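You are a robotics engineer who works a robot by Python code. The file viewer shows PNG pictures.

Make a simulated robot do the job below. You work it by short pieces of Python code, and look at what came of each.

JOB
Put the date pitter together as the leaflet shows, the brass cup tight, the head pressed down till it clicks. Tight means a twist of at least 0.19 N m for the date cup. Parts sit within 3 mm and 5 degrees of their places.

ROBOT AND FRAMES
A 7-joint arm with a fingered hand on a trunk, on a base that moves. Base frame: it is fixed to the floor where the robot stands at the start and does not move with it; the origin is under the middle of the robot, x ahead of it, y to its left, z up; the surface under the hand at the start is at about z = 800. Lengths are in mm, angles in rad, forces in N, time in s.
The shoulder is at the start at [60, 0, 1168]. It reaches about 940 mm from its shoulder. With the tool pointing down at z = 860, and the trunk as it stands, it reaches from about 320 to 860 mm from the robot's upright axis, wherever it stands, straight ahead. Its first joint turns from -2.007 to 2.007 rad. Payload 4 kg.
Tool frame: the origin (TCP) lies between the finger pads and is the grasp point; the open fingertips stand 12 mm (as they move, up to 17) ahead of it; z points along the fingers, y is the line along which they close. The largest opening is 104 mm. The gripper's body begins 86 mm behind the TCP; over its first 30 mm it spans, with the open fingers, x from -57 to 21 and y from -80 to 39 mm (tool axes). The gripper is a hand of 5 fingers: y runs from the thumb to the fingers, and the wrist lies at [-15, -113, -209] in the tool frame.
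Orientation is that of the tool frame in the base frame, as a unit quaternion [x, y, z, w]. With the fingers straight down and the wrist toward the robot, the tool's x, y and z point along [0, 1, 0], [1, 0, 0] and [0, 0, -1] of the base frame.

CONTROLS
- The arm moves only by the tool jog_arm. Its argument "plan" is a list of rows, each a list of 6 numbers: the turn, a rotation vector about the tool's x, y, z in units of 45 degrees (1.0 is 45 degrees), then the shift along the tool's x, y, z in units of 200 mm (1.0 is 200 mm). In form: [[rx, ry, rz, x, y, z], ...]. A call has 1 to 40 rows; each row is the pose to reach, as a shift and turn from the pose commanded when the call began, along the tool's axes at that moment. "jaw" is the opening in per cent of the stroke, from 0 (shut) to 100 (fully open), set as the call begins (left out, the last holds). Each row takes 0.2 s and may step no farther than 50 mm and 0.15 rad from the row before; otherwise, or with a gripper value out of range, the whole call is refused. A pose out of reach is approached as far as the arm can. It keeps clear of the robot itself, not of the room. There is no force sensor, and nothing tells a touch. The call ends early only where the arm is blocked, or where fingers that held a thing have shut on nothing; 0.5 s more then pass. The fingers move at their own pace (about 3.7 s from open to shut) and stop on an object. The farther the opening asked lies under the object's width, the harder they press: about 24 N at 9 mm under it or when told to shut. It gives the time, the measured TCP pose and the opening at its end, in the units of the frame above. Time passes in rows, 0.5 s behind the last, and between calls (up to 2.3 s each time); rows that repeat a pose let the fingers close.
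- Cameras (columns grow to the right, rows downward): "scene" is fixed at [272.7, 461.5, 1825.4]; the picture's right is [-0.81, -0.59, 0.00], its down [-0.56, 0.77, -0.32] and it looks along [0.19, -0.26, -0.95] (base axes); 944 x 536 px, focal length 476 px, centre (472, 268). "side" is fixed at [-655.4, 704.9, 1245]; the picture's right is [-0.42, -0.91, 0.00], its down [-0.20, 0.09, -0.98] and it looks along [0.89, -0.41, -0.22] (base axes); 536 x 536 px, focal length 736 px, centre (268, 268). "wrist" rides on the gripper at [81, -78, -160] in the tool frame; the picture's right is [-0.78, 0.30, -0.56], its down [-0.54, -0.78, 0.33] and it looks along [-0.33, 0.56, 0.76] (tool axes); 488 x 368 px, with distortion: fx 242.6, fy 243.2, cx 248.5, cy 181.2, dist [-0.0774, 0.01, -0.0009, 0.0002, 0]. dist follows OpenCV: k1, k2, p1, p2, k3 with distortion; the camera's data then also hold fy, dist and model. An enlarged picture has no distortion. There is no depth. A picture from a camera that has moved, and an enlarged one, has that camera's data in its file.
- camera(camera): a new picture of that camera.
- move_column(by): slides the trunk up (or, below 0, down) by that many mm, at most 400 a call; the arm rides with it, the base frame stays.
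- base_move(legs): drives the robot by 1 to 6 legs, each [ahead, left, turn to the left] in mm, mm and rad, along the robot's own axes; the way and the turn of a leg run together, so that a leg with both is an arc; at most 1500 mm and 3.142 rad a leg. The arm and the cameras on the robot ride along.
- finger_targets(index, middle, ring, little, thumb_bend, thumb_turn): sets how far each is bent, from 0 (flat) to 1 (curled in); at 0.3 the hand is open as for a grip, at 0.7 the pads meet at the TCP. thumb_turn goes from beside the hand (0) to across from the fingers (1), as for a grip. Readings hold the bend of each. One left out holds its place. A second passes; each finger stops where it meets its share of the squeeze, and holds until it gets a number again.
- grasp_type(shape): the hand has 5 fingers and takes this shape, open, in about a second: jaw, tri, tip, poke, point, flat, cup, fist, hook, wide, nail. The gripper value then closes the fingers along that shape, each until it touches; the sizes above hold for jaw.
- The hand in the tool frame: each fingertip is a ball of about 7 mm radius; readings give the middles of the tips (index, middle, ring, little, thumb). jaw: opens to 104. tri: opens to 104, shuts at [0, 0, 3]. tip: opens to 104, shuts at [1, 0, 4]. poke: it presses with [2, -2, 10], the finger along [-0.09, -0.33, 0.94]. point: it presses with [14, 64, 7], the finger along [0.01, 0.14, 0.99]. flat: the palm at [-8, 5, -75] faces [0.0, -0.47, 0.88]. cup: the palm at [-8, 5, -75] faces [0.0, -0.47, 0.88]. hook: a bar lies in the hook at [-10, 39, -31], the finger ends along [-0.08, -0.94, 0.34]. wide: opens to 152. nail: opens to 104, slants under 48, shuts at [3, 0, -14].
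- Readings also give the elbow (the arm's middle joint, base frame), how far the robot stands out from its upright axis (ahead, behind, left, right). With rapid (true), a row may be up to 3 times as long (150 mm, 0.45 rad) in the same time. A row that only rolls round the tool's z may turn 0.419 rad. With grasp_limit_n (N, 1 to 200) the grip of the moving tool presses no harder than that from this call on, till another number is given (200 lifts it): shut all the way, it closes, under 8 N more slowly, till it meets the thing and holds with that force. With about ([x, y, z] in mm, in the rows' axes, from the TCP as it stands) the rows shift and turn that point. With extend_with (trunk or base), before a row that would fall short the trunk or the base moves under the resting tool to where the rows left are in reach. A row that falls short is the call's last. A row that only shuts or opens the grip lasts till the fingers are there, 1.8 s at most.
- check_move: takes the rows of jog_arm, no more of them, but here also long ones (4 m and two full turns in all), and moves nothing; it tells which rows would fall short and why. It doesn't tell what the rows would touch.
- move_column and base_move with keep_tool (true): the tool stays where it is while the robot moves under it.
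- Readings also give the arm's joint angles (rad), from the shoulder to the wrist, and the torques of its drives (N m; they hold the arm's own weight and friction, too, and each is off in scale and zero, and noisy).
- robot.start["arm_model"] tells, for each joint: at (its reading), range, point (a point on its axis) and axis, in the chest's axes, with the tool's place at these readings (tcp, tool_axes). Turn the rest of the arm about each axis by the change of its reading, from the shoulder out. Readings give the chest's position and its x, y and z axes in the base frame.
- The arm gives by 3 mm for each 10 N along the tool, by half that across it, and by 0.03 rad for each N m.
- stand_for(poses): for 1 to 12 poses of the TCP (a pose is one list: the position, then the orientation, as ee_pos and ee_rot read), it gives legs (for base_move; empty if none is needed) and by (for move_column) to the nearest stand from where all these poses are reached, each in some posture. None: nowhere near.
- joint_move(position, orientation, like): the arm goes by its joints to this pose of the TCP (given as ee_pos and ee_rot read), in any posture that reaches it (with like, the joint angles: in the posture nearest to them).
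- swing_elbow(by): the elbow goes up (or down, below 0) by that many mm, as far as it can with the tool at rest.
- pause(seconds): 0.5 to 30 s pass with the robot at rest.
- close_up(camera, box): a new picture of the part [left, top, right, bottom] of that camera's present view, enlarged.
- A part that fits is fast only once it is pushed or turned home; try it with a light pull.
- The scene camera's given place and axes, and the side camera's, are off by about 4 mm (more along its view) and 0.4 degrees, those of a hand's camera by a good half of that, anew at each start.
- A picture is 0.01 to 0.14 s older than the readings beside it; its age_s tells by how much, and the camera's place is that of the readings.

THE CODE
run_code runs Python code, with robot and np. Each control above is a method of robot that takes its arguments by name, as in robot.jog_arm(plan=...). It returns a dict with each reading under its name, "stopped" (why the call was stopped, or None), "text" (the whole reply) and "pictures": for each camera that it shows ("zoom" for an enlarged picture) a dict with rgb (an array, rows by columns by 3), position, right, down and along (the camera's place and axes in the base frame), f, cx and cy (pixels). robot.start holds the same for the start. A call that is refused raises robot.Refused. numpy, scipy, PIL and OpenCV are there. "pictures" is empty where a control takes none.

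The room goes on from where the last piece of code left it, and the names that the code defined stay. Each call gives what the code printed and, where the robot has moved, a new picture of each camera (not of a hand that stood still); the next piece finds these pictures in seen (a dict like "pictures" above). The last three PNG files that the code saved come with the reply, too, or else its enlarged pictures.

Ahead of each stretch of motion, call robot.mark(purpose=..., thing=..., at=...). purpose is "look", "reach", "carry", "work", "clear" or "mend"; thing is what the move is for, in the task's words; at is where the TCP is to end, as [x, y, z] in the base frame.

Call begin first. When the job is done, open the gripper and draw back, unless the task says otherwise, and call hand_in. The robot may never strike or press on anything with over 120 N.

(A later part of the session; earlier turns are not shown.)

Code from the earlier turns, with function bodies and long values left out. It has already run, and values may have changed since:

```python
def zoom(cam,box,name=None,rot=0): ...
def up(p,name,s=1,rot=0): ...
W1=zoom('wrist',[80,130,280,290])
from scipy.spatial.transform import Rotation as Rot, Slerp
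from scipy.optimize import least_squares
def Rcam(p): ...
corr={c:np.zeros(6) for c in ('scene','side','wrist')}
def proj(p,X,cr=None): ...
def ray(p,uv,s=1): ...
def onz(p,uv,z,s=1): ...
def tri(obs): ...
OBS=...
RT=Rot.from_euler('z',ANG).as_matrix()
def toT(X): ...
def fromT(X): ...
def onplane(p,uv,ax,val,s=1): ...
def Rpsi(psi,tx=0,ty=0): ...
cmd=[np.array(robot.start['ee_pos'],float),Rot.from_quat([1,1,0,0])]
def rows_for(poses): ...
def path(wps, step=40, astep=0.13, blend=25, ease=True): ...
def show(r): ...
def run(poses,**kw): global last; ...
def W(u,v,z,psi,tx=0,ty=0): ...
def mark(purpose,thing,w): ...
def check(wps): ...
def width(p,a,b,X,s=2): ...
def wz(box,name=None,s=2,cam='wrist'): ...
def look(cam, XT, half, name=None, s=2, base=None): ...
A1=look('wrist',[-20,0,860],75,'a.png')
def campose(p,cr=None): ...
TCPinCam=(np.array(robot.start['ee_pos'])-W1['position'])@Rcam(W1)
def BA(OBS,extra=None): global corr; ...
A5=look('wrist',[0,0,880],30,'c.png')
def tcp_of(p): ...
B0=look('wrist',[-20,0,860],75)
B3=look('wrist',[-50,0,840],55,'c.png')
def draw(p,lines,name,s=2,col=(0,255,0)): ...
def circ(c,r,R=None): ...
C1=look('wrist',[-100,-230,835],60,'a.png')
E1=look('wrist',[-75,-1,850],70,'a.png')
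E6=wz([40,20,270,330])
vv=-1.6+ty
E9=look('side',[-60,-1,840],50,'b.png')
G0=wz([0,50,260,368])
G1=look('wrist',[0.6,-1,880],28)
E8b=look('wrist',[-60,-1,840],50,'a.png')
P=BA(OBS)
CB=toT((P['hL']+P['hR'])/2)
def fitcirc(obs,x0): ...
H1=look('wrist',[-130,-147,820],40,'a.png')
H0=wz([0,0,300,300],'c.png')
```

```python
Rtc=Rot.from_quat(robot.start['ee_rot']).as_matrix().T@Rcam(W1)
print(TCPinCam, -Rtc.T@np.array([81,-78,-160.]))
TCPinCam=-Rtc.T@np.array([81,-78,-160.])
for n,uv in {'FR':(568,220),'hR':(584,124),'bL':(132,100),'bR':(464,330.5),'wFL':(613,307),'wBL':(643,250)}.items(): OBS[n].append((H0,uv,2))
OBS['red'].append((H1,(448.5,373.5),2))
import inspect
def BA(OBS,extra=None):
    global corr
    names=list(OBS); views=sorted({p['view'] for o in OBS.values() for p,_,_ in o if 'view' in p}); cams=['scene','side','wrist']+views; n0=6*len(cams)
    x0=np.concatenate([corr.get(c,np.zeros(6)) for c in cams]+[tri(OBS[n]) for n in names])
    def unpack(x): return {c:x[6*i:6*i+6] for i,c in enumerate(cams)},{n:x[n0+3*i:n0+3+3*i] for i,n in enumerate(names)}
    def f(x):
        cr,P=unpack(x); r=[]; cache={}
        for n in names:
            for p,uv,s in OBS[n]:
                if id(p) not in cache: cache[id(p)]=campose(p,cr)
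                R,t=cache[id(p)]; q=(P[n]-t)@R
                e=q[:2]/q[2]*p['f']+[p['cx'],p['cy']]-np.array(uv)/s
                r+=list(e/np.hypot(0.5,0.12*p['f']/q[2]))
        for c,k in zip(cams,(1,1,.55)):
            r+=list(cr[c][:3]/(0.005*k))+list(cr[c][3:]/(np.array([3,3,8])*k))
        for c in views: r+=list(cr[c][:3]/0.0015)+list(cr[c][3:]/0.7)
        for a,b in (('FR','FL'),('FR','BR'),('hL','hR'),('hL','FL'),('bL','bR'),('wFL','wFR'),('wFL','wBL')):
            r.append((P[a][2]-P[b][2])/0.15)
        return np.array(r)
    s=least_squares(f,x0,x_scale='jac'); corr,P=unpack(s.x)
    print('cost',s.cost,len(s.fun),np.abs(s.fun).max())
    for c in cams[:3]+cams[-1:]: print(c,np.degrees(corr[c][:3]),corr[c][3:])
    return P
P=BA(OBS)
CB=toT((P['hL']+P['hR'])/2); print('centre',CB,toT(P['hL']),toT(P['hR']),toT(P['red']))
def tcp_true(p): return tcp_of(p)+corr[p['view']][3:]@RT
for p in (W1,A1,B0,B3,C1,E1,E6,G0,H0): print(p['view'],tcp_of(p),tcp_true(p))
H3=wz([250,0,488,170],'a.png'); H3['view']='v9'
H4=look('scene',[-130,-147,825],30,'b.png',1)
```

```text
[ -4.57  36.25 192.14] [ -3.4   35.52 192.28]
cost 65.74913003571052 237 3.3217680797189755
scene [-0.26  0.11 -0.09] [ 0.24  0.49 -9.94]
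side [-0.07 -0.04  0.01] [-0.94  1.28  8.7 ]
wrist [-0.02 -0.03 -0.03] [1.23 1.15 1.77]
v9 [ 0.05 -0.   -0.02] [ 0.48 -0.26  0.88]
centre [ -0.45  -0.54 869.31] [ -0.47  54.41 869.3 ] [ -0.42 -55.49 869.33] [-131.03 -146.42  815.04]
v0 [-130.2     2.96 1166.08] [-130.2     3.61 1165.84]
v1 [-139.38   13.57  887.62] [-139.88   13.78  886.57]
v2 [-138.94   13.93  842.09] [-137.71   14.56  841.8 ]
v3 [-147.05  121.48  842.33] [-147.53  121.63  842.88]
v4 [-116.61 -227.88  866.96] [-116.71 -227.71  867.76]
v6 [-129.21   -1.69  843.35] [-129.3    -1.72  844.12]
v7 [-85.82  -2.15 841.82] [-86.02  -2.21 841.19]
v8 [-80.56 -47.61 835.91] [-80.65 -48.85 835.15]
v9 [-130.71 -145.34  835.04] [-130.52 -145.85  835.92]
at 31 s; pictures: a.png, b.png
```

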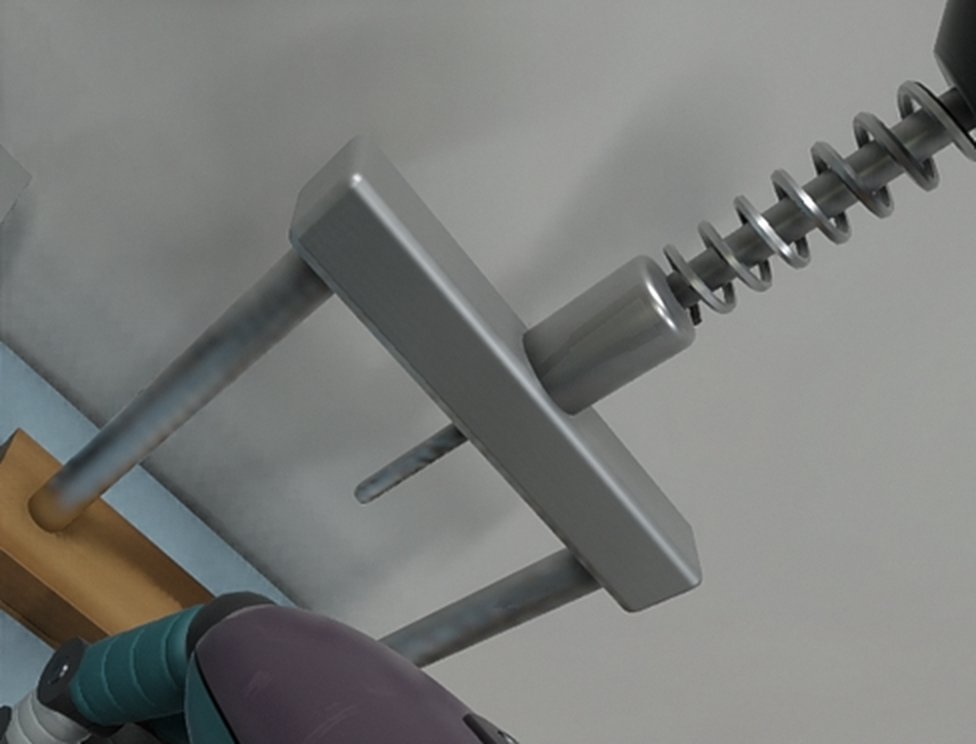

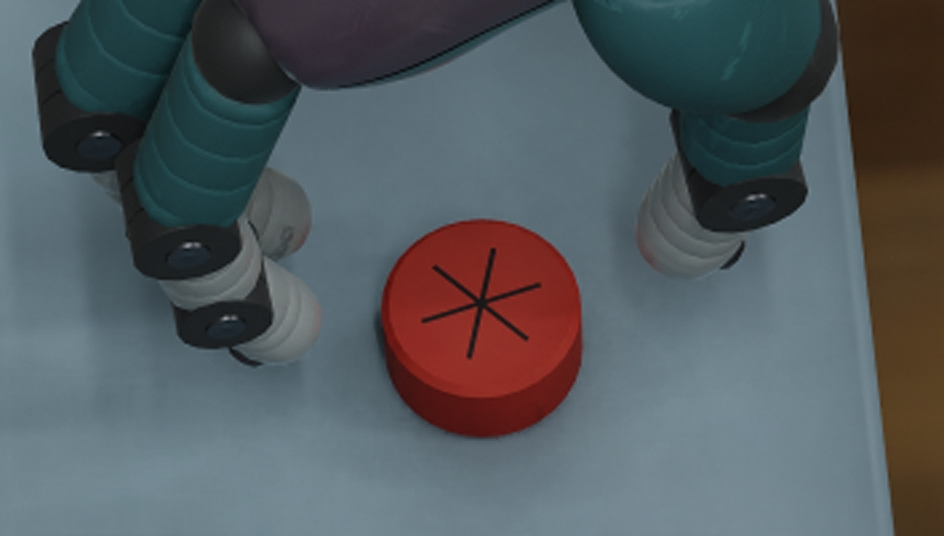

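```python
r=run(path([W(-130.6,-147,814.3,0)],step=18))
r=run([tuple(cmd)],jaw=14,grasp_limit_n=10)
I1=look('wrist',[-130,-147,812],35,'a.png'); I2=look('side',[-130,-147,815],45,'b.png'); print(tcp_of(I1))
```

```text
t 31.5 stopped None | T pos [-131.18 -146.27  815.3 ] cmd [-130.6 -147.   814.3] rot err(T,deg) [ 0.05 -0.1   0.05] w 46.4
  tips [[8.9, 30.3, 3.4], [-9.0, 31.1, 3.8], [-25.5, -7.2, -56.3], [-36.4, -7.6, -62.4], [0.9, -31.8, 3.8]] bend [0.52, 0.52, 0.95, 0.96, 0.53, 1.0]
  q [-0.482, 1.356, -0.86, 1.513, -1.121, -1.045, 1.126] tau [0.94, -19.99, -4.91, -2.4, 0.79, -0.47, 0.02]
t 32.9 stopped None | T pos [-131.6  -146.29  815.3 ] cmd [-130.6 -147.   814.3] rot err(T,deg) [-0.1  -0.05 -0.1 ] w 21.1
  tips [[8.7, 17.1, 4.1], [-8.0, 16.7, 4.0], [-24.1, -6.7, -61.3], [-35.5, -7.3, -67.5], [0.0, -19.4, 3.4]] bend [0.62, 0.62, 0.99, 1.0, 0.61, 1.0]
  q [-0.482, 1.356, -0.86, 1.515, -1.121, -1.044, 1.126] tau [0.57, -20.33, -5.18, -2.4, 0.68, -0.59, 0.09]
[-129.57 -147.03  814.62]
at 33 s; pictures: scene, wrist, side, a.png, b.png
```

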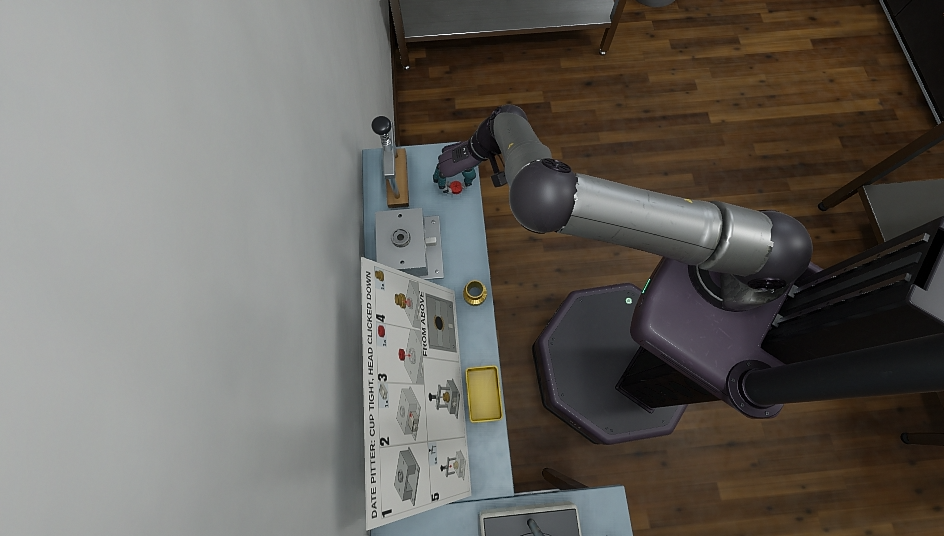

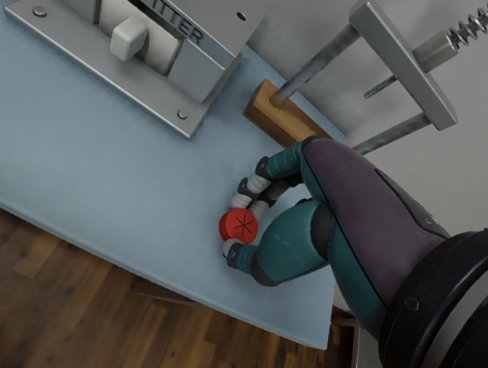

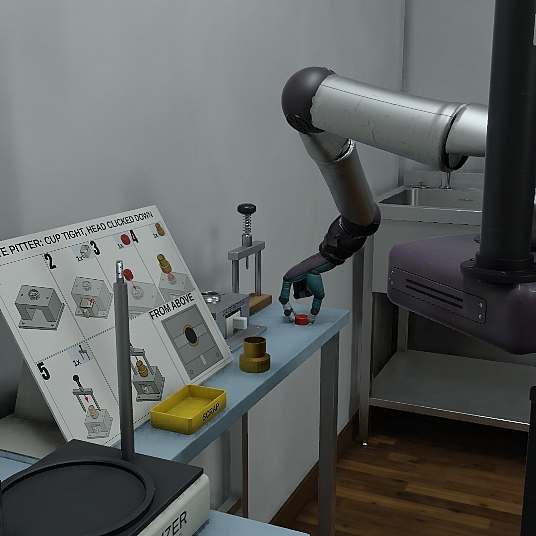

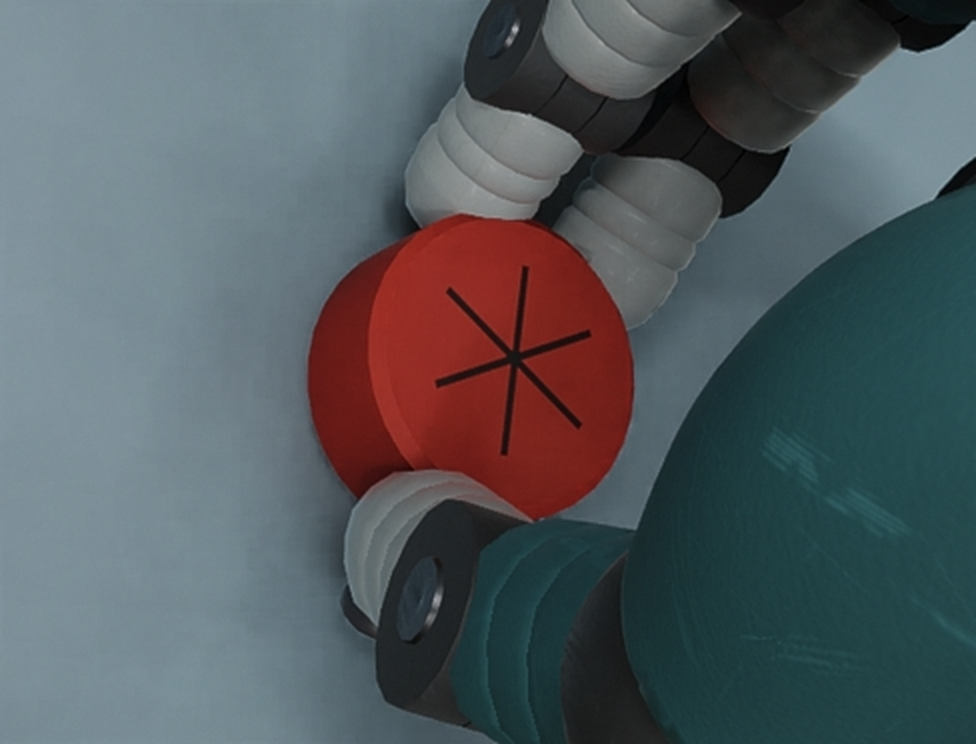

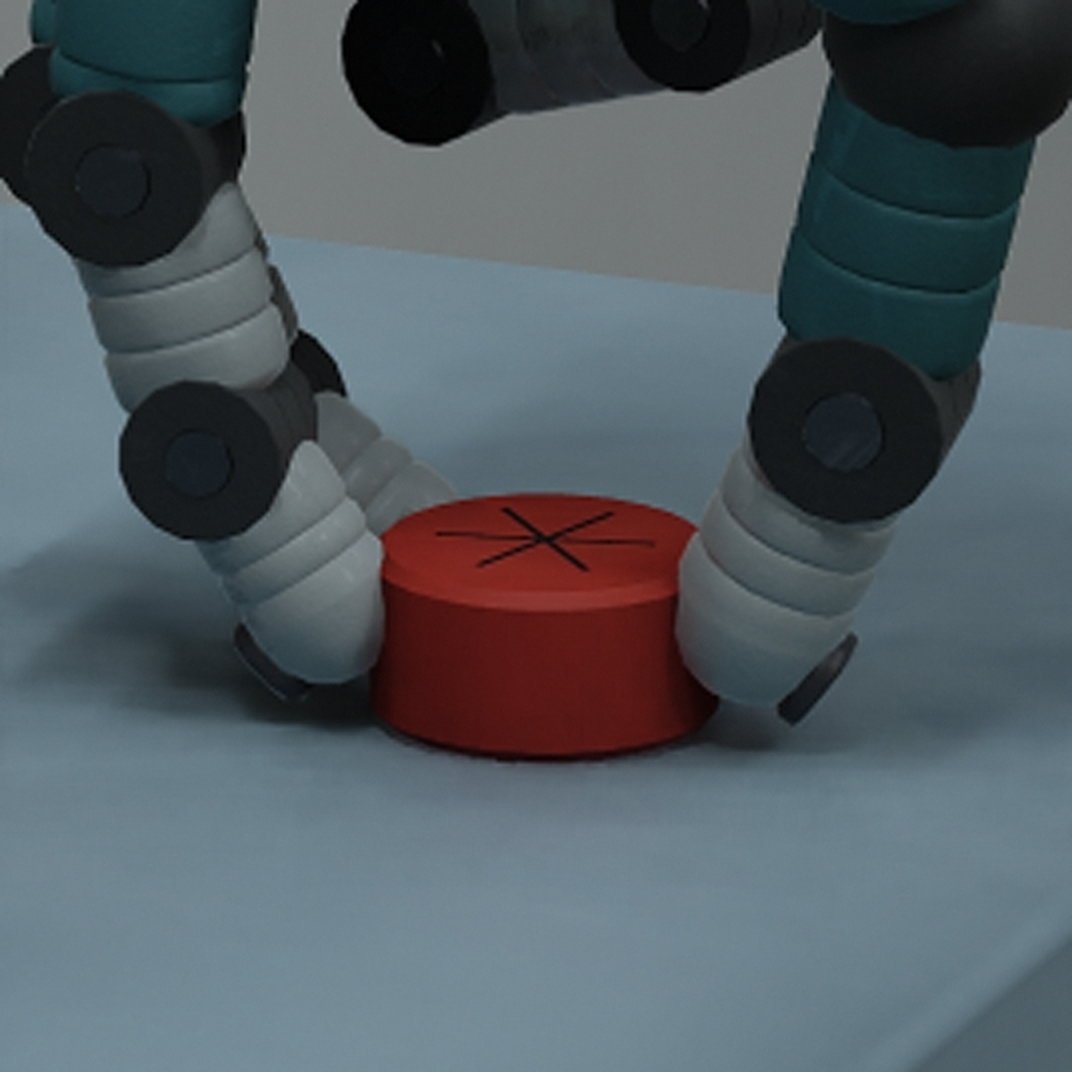

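```python
mark('carry','red insert',W(0.9,-1.1,893,0))
r=run(path([W(-130.6,-143,850,0),W(-95,-25,922,0),W(0.9,-1.1,922,0),W(0.9,-1.1,903,0)],step=34,blend=25))
J1=look('wrist',[0,-1,885],35,'a.png'); J2=look('side',[0,-1,890],45,'b.png'); print(tcp_of(J1))
J0=wz([40,80,330,368],'c.png'); J0['view']=J1['view']='v10'
J3=look('scene',[0,-1,890],40)
```

```text
t 35.6 stopped None | T pos [ -0.08  -0.15 905.6 ] cmd [  0.9  -1.1 903. ] rot err(T,deg) [ 0.   0.  -0.1] w 21.1
  tips [[8.7, 17.1, 4.1], [-8.0, 16.7, 4.0], [-25.6, -5.4, -65.9], [-37.3, -4.7, -70.5], [0.7, -18.7, 2.6]] bend [0.62, 0.62, 1.0, 1.0, 0.61, 1.0]
  q [-0.874, 1.178, -0.915, 1.497, -1.299, -0.826, 1.583] tau [0.29, -20.01, -5.05, -3.42, 0.74, -0.09, 0.04]
[ -0.28   0.73 905.37]
at 36 s; pictures: scene, wrist, side, a.png, b.png, c.png
```

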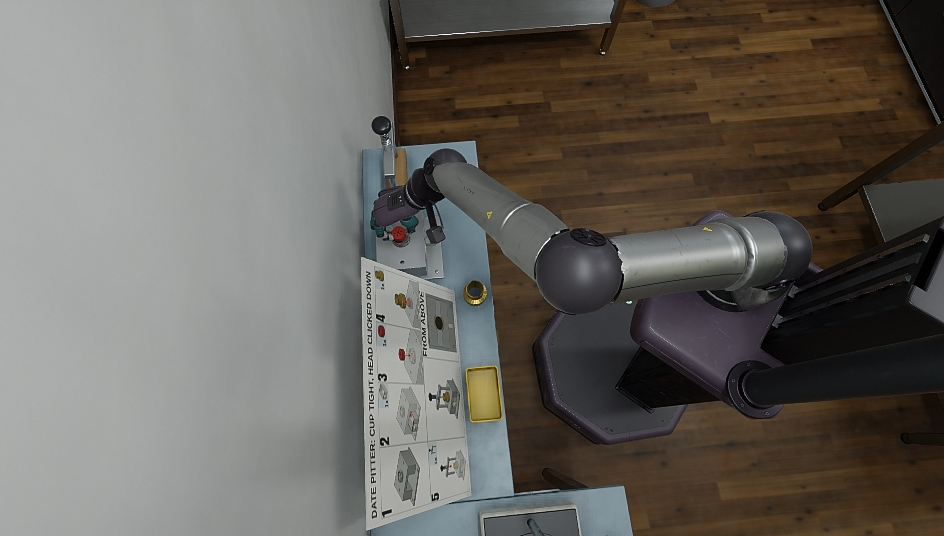

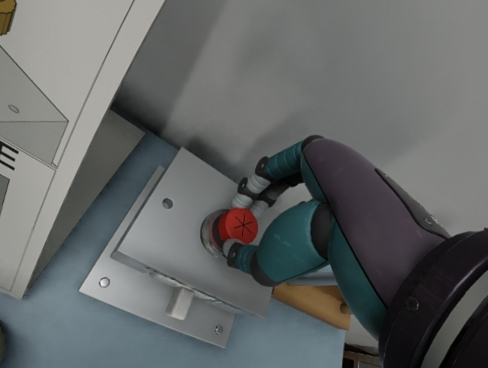

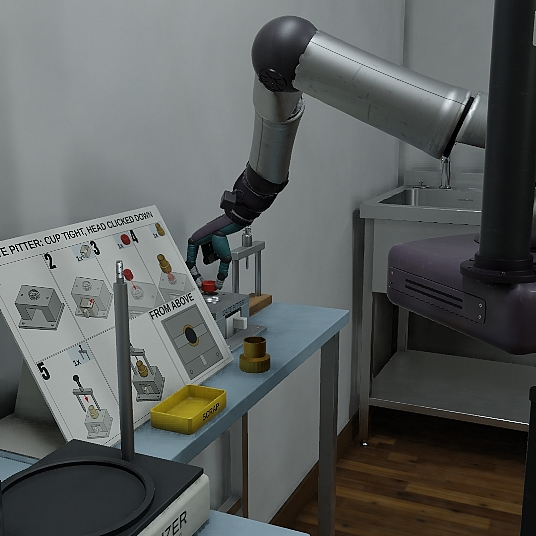

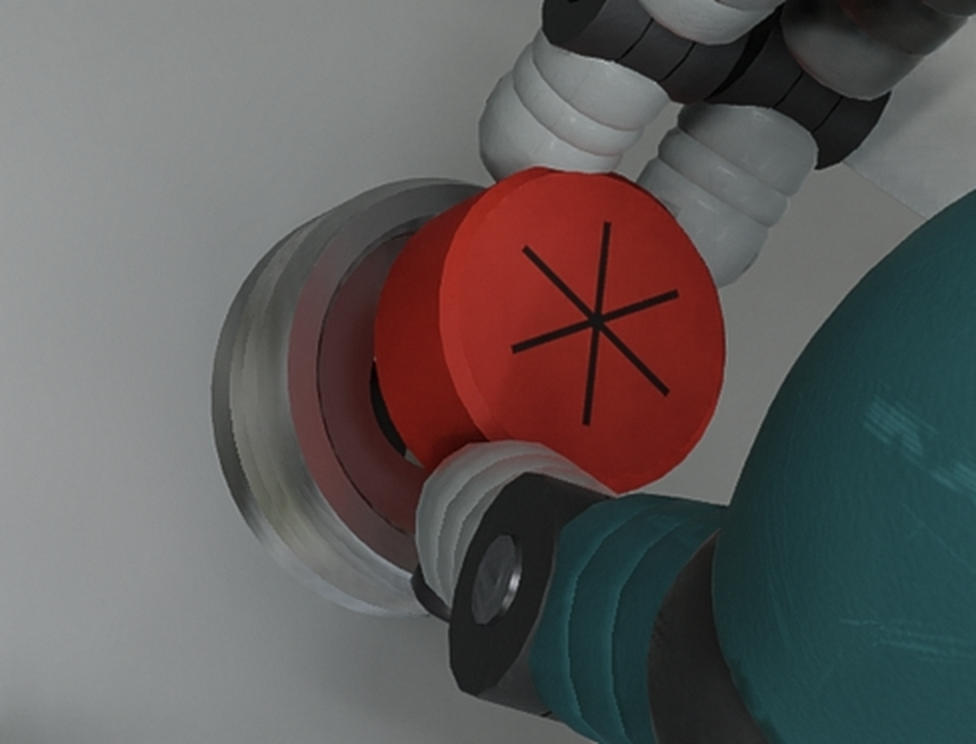

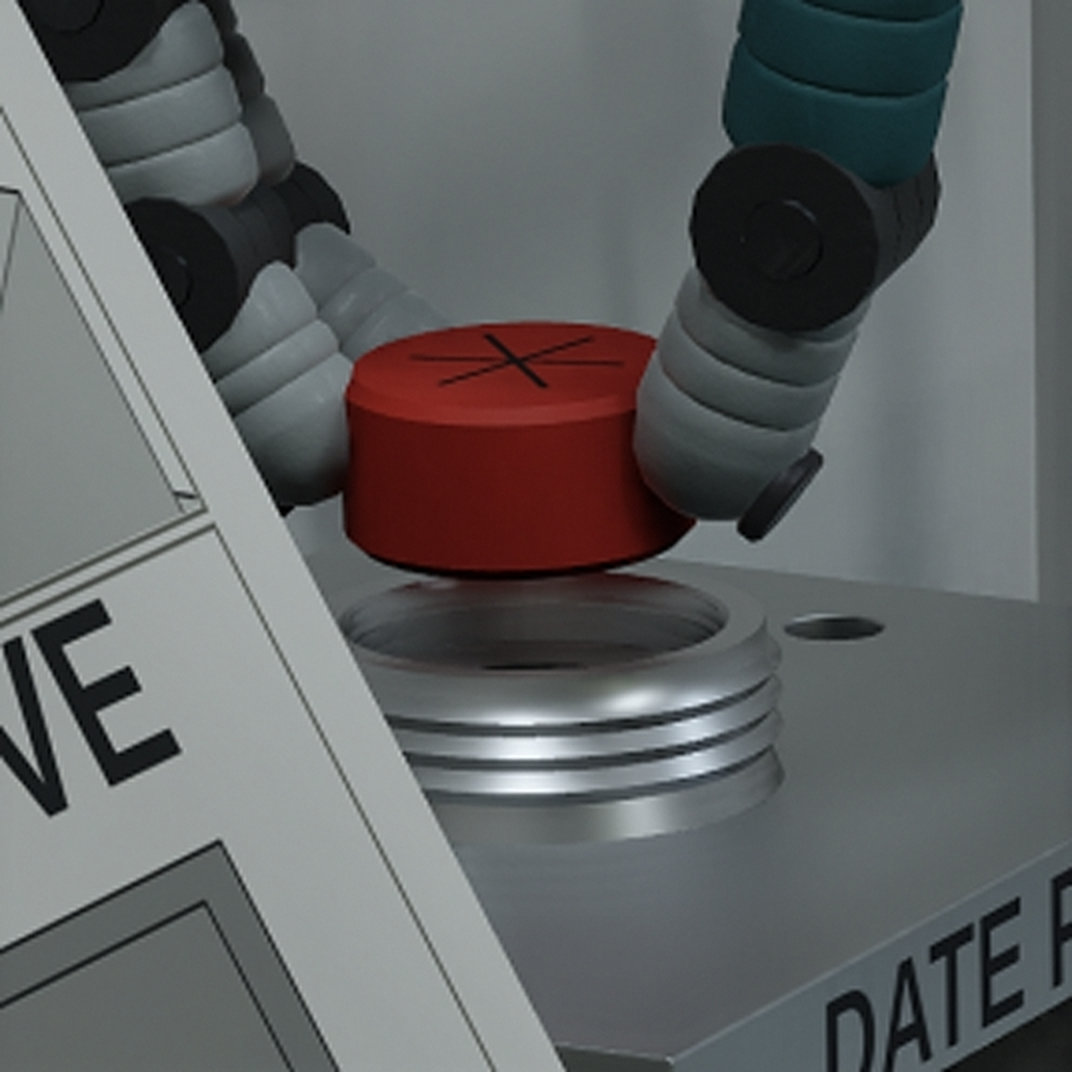

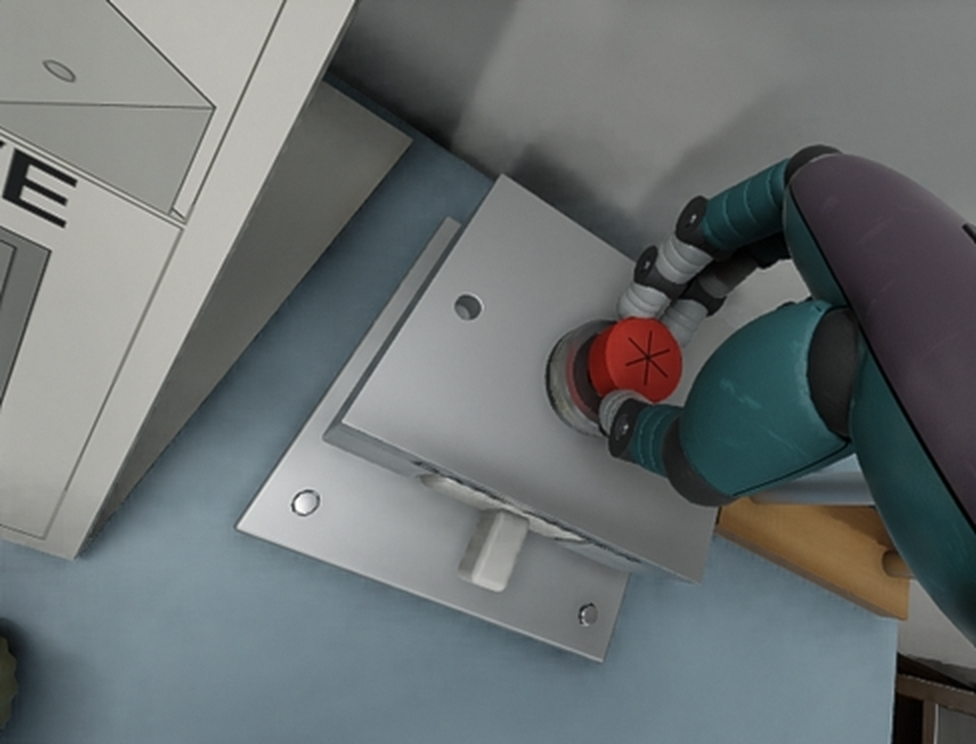

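```python
for n,uv in {'FR':(701,583),'FL':(343,422),'hL':(468,307),'bL':(306,502),'bR':(589.5,614.5)}.items(): OBS[n].append((J0,uv,2))
P=BA(OBS)
CB=toT((P['hL']+P['hR'])/2); print('centre',CB,'tcp',tcp_true(J0))
X=toT(tri([(J1,(597,321),2),(J2,(517,360.5),2)])); print(X,X-CB)
draw(J1,[circ([CB[0],CB[1],883.6],16.4),circ([CB[0],CB[1],883.6],19.5),circ(X-[0,0,1],15.1),circ(X-[0,0,14],15.1)],'a.png')
draw(J3,[circ([CB[0],CB[1],883.6],16.4),circ([CB[0],CB[1],883.6],19.5),circ(X-[0,0,1],15.1),circ(X-[0,0,14],15.1)],'b.png',1)
```

```text
cost 68.27781704236004 253 3.318798552474781
scene [-0.27  0.12 -0.11] [ 0.24  0.4  -9.71]
side [-0.07 -0.04 -0.  ] [-0.69  1.31  9.  ]
wrist [-0.02 -0.02 -0.04] [1.3  1.18 1.94]
v9 [ 0.05  0.01 -0.01] [ 0.28 -0.33  0.87]
centre [ -0.61  -0.6  869.21] tcp [ -0.02   0.63 905.52]
[  0.3    0.11 905.92] [ 0.91  0.71 36.71]
at 36 s; pictures: a.png, b.png
```

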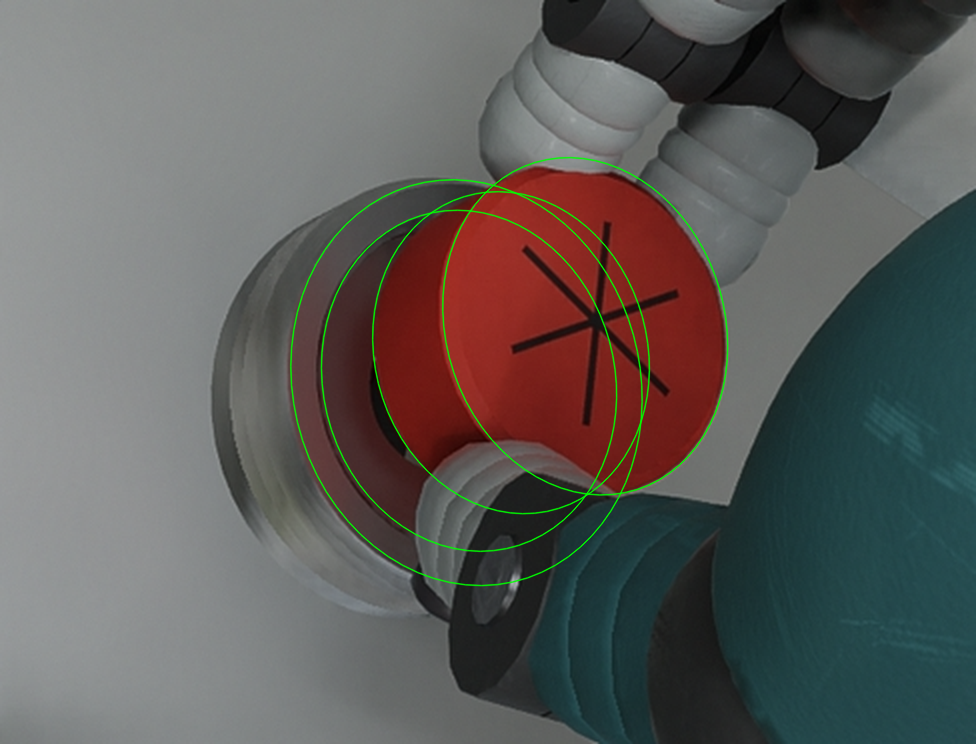

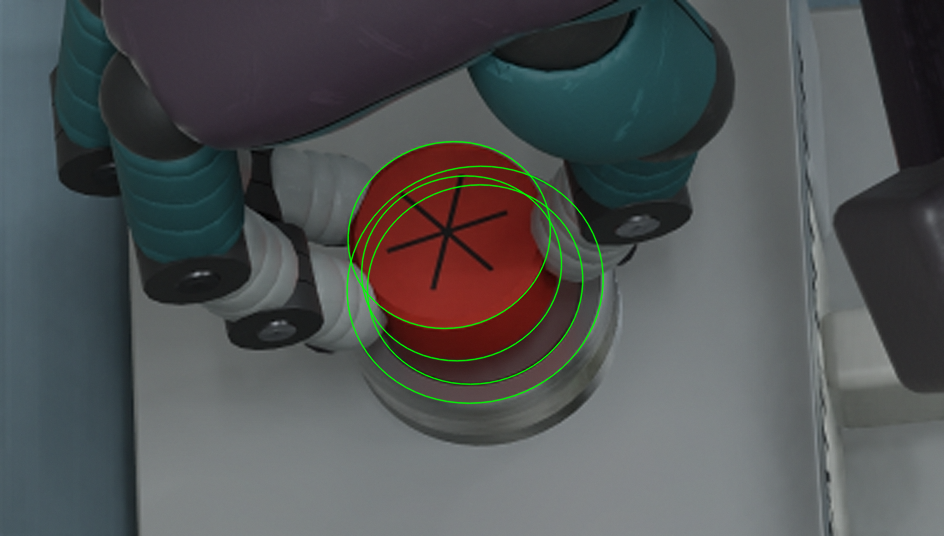

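```python
r=run([W(0.1,-1.6,z,0) for z in (900,897,894.5,892.5)])
J4=look('wrist',[0,-1,885],35,'a.png'); J5=look('side',[0,-1,890],45,'b.png'); print(tcp_of(J4))
```

```text
t 36.6 stopped None | T pos [  0.29  -2.75 895.8 ] cmd [  0.1  -1.6 892.5] rot err(T,deg) [-0.06 -0.15 -0.1 ] w 21.5
  tips [[8.7, 17.1, 4.1], [-8.0, 16.7, 4.0], [-25.6, -5.4, -65.9], [-37.3, -4.7, -70.5], [0.7, -18.7, 2.6]] bend [0.62, 0.62, 1.0, 1.0, 0.61, 1.0]
  q [-0.866, 1.194, -0.901, 1.494, -1.274, -0.82, 1.559] tau [1.04, -17.22, -3.92, -3.2, 0.37, -0.07, -0.01]
[ -0.16  -0.99 894.65]
at 37 s; pictures: scene, wrist, side, a.png, b.png
```

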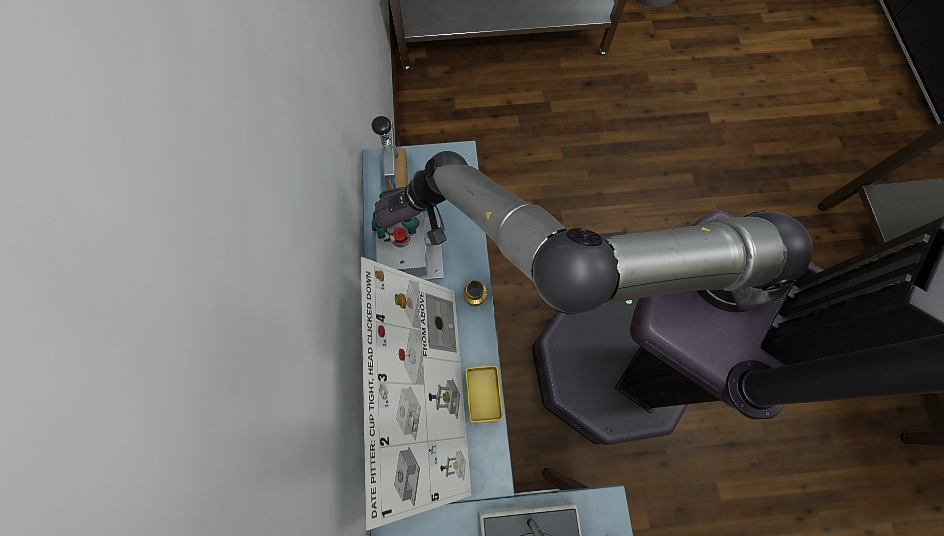

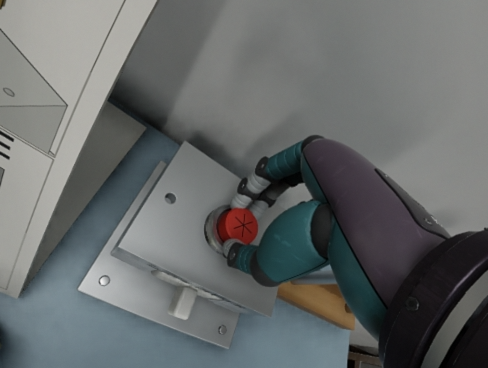

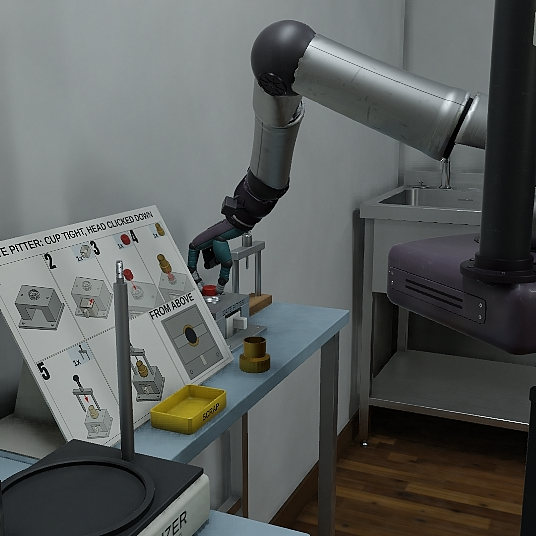

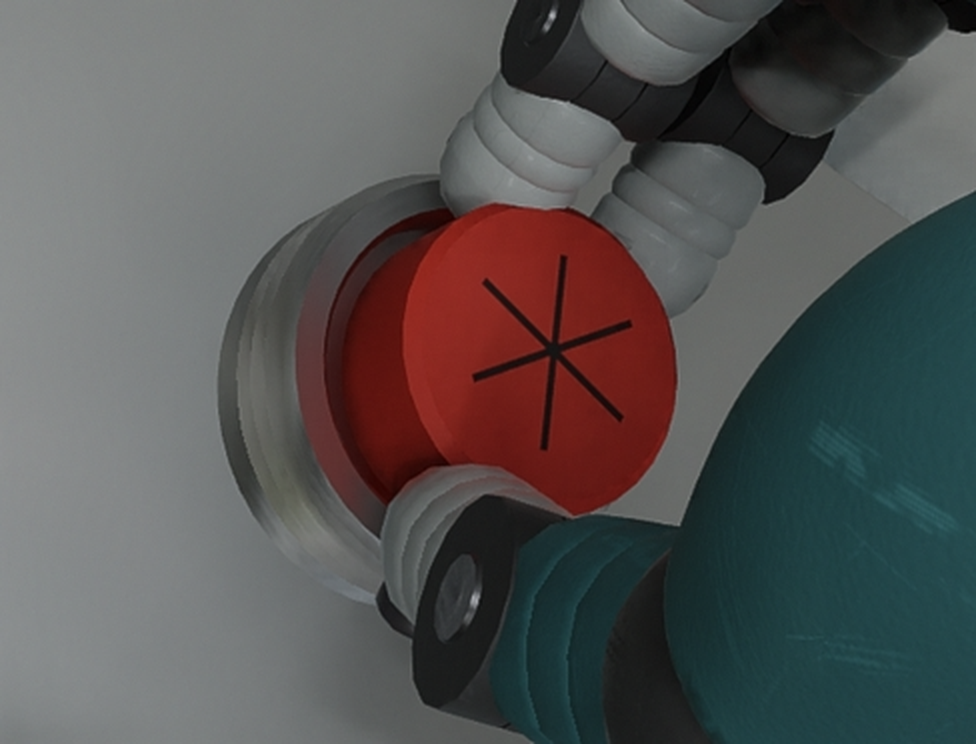

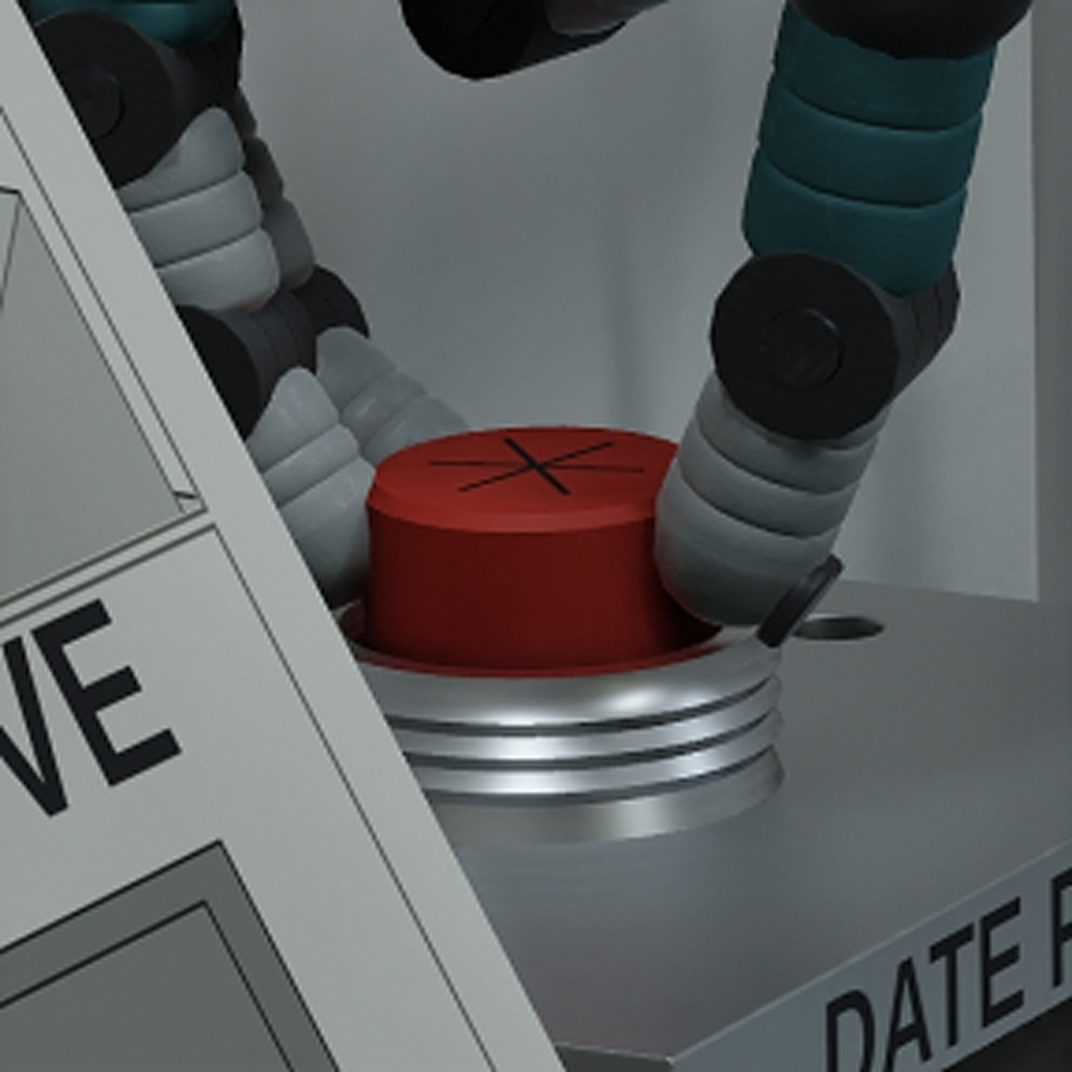

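```python
mark('clear','red insert',W(0,-1,925,0))
r=run([W(0.1,-1.4,893,0)],jaw=40)
J6=look('wrist',[0,-1,885],35,'a.png'); J7=look('side',[0,-1,890],45,'b.png'); J8=look('scene',[0,-1,890],40,'c.png',1)
```

```text
t 38.0 stopped None | T pos [ -1.97  -0.62 893.5 ] cmd [  0.1  -1.4 893. ] rot err(T,deg) [-0.1  -0.05 -0.1 ] w 42.2
  tips [[9.0, 27.7, 3.9], [-8.1, 28.9, 4.2], [-24.6, -6.7, -57.8], [-37.4, -7.0, -64.0], [0.5, -29.3, 2.8]] bend [0.54, 0.54, 0.96, 0.97, 0.54, 1.0]
  q [-0.864, 1.197, -0.899, 1.494, -1.272, -0.819, 1.557] tau [0.78, -20.51, -5.25, -3.45, 0.67, -0.21, 0.1]
at 38 s; pictures: scene, wrist, side, a.png, b.png, c.png
```

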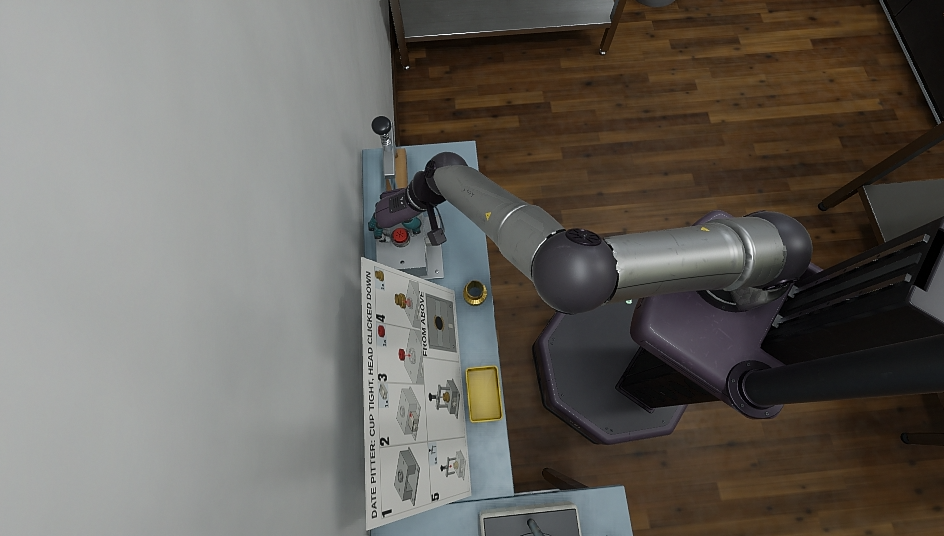

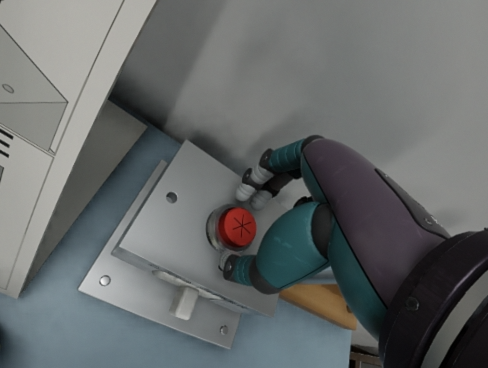

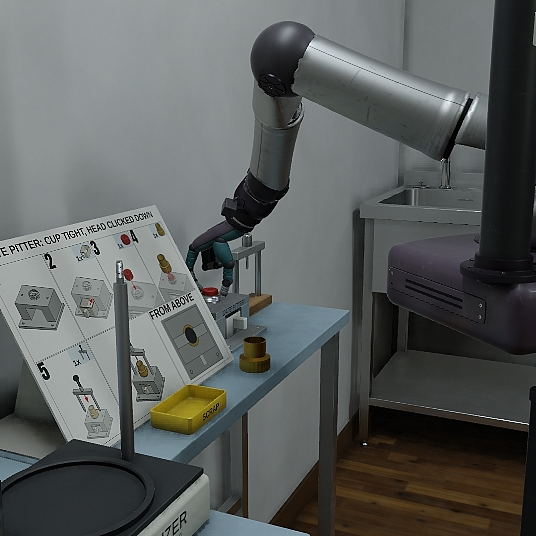

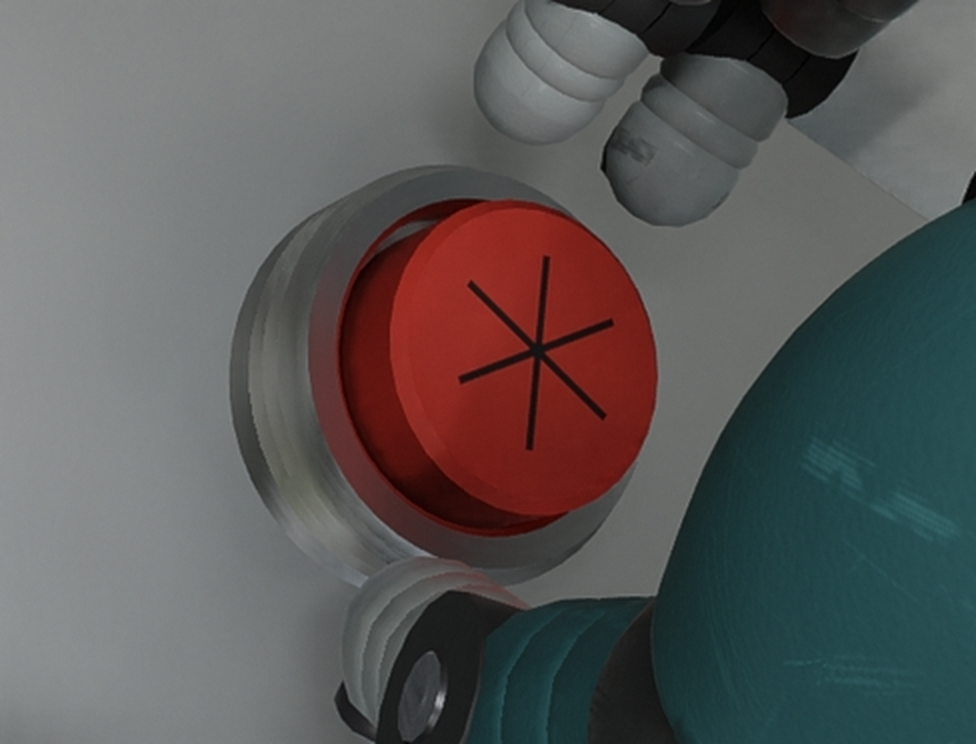

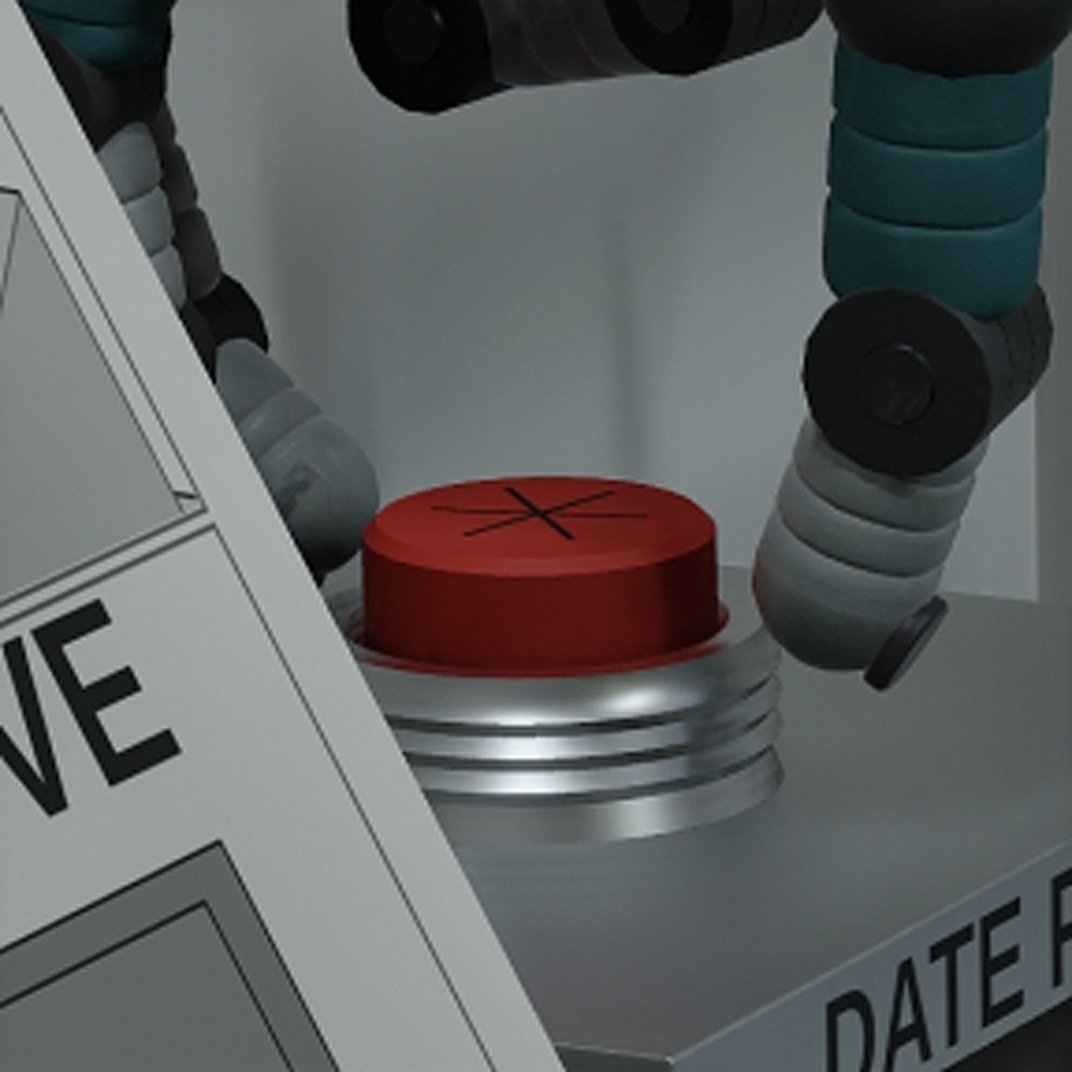

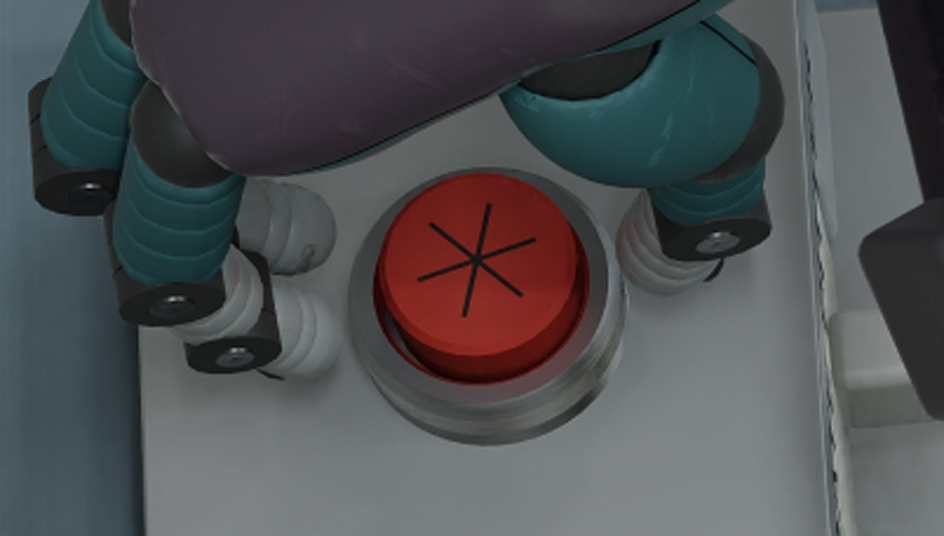

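```python
print('red top',toT(tri([(J8,(477,259.5),1),(J7,(540,513.5),2)])))
K1=look('scene',[-147,121,830],40,'a.png',1); K2=look('side',[-147,121,830],40,'b.png')
check([W(0,-1,925,0),W(-147,121,900,90),W(-147,121,842,90),W(-147,121,950,90),W(0,0,950,90),W(0,0,915,90),W(0,0,915,30),W(0,0,915,-40)])
```

```text
red top [ -1.05  -0.87 892.51]
every row is in reach
fingertips at the last pose, as now bent (base frame): [[651.0, 249.0, 911.0], [651.0, 232.0, 911.0], [617.0, 214.0, 972.0], [617.0, 202.0, 979.0], [594.0, 239.0, 912.0]]
at 38 s; pictures: scene, wrist, side, a.png, b.png
```

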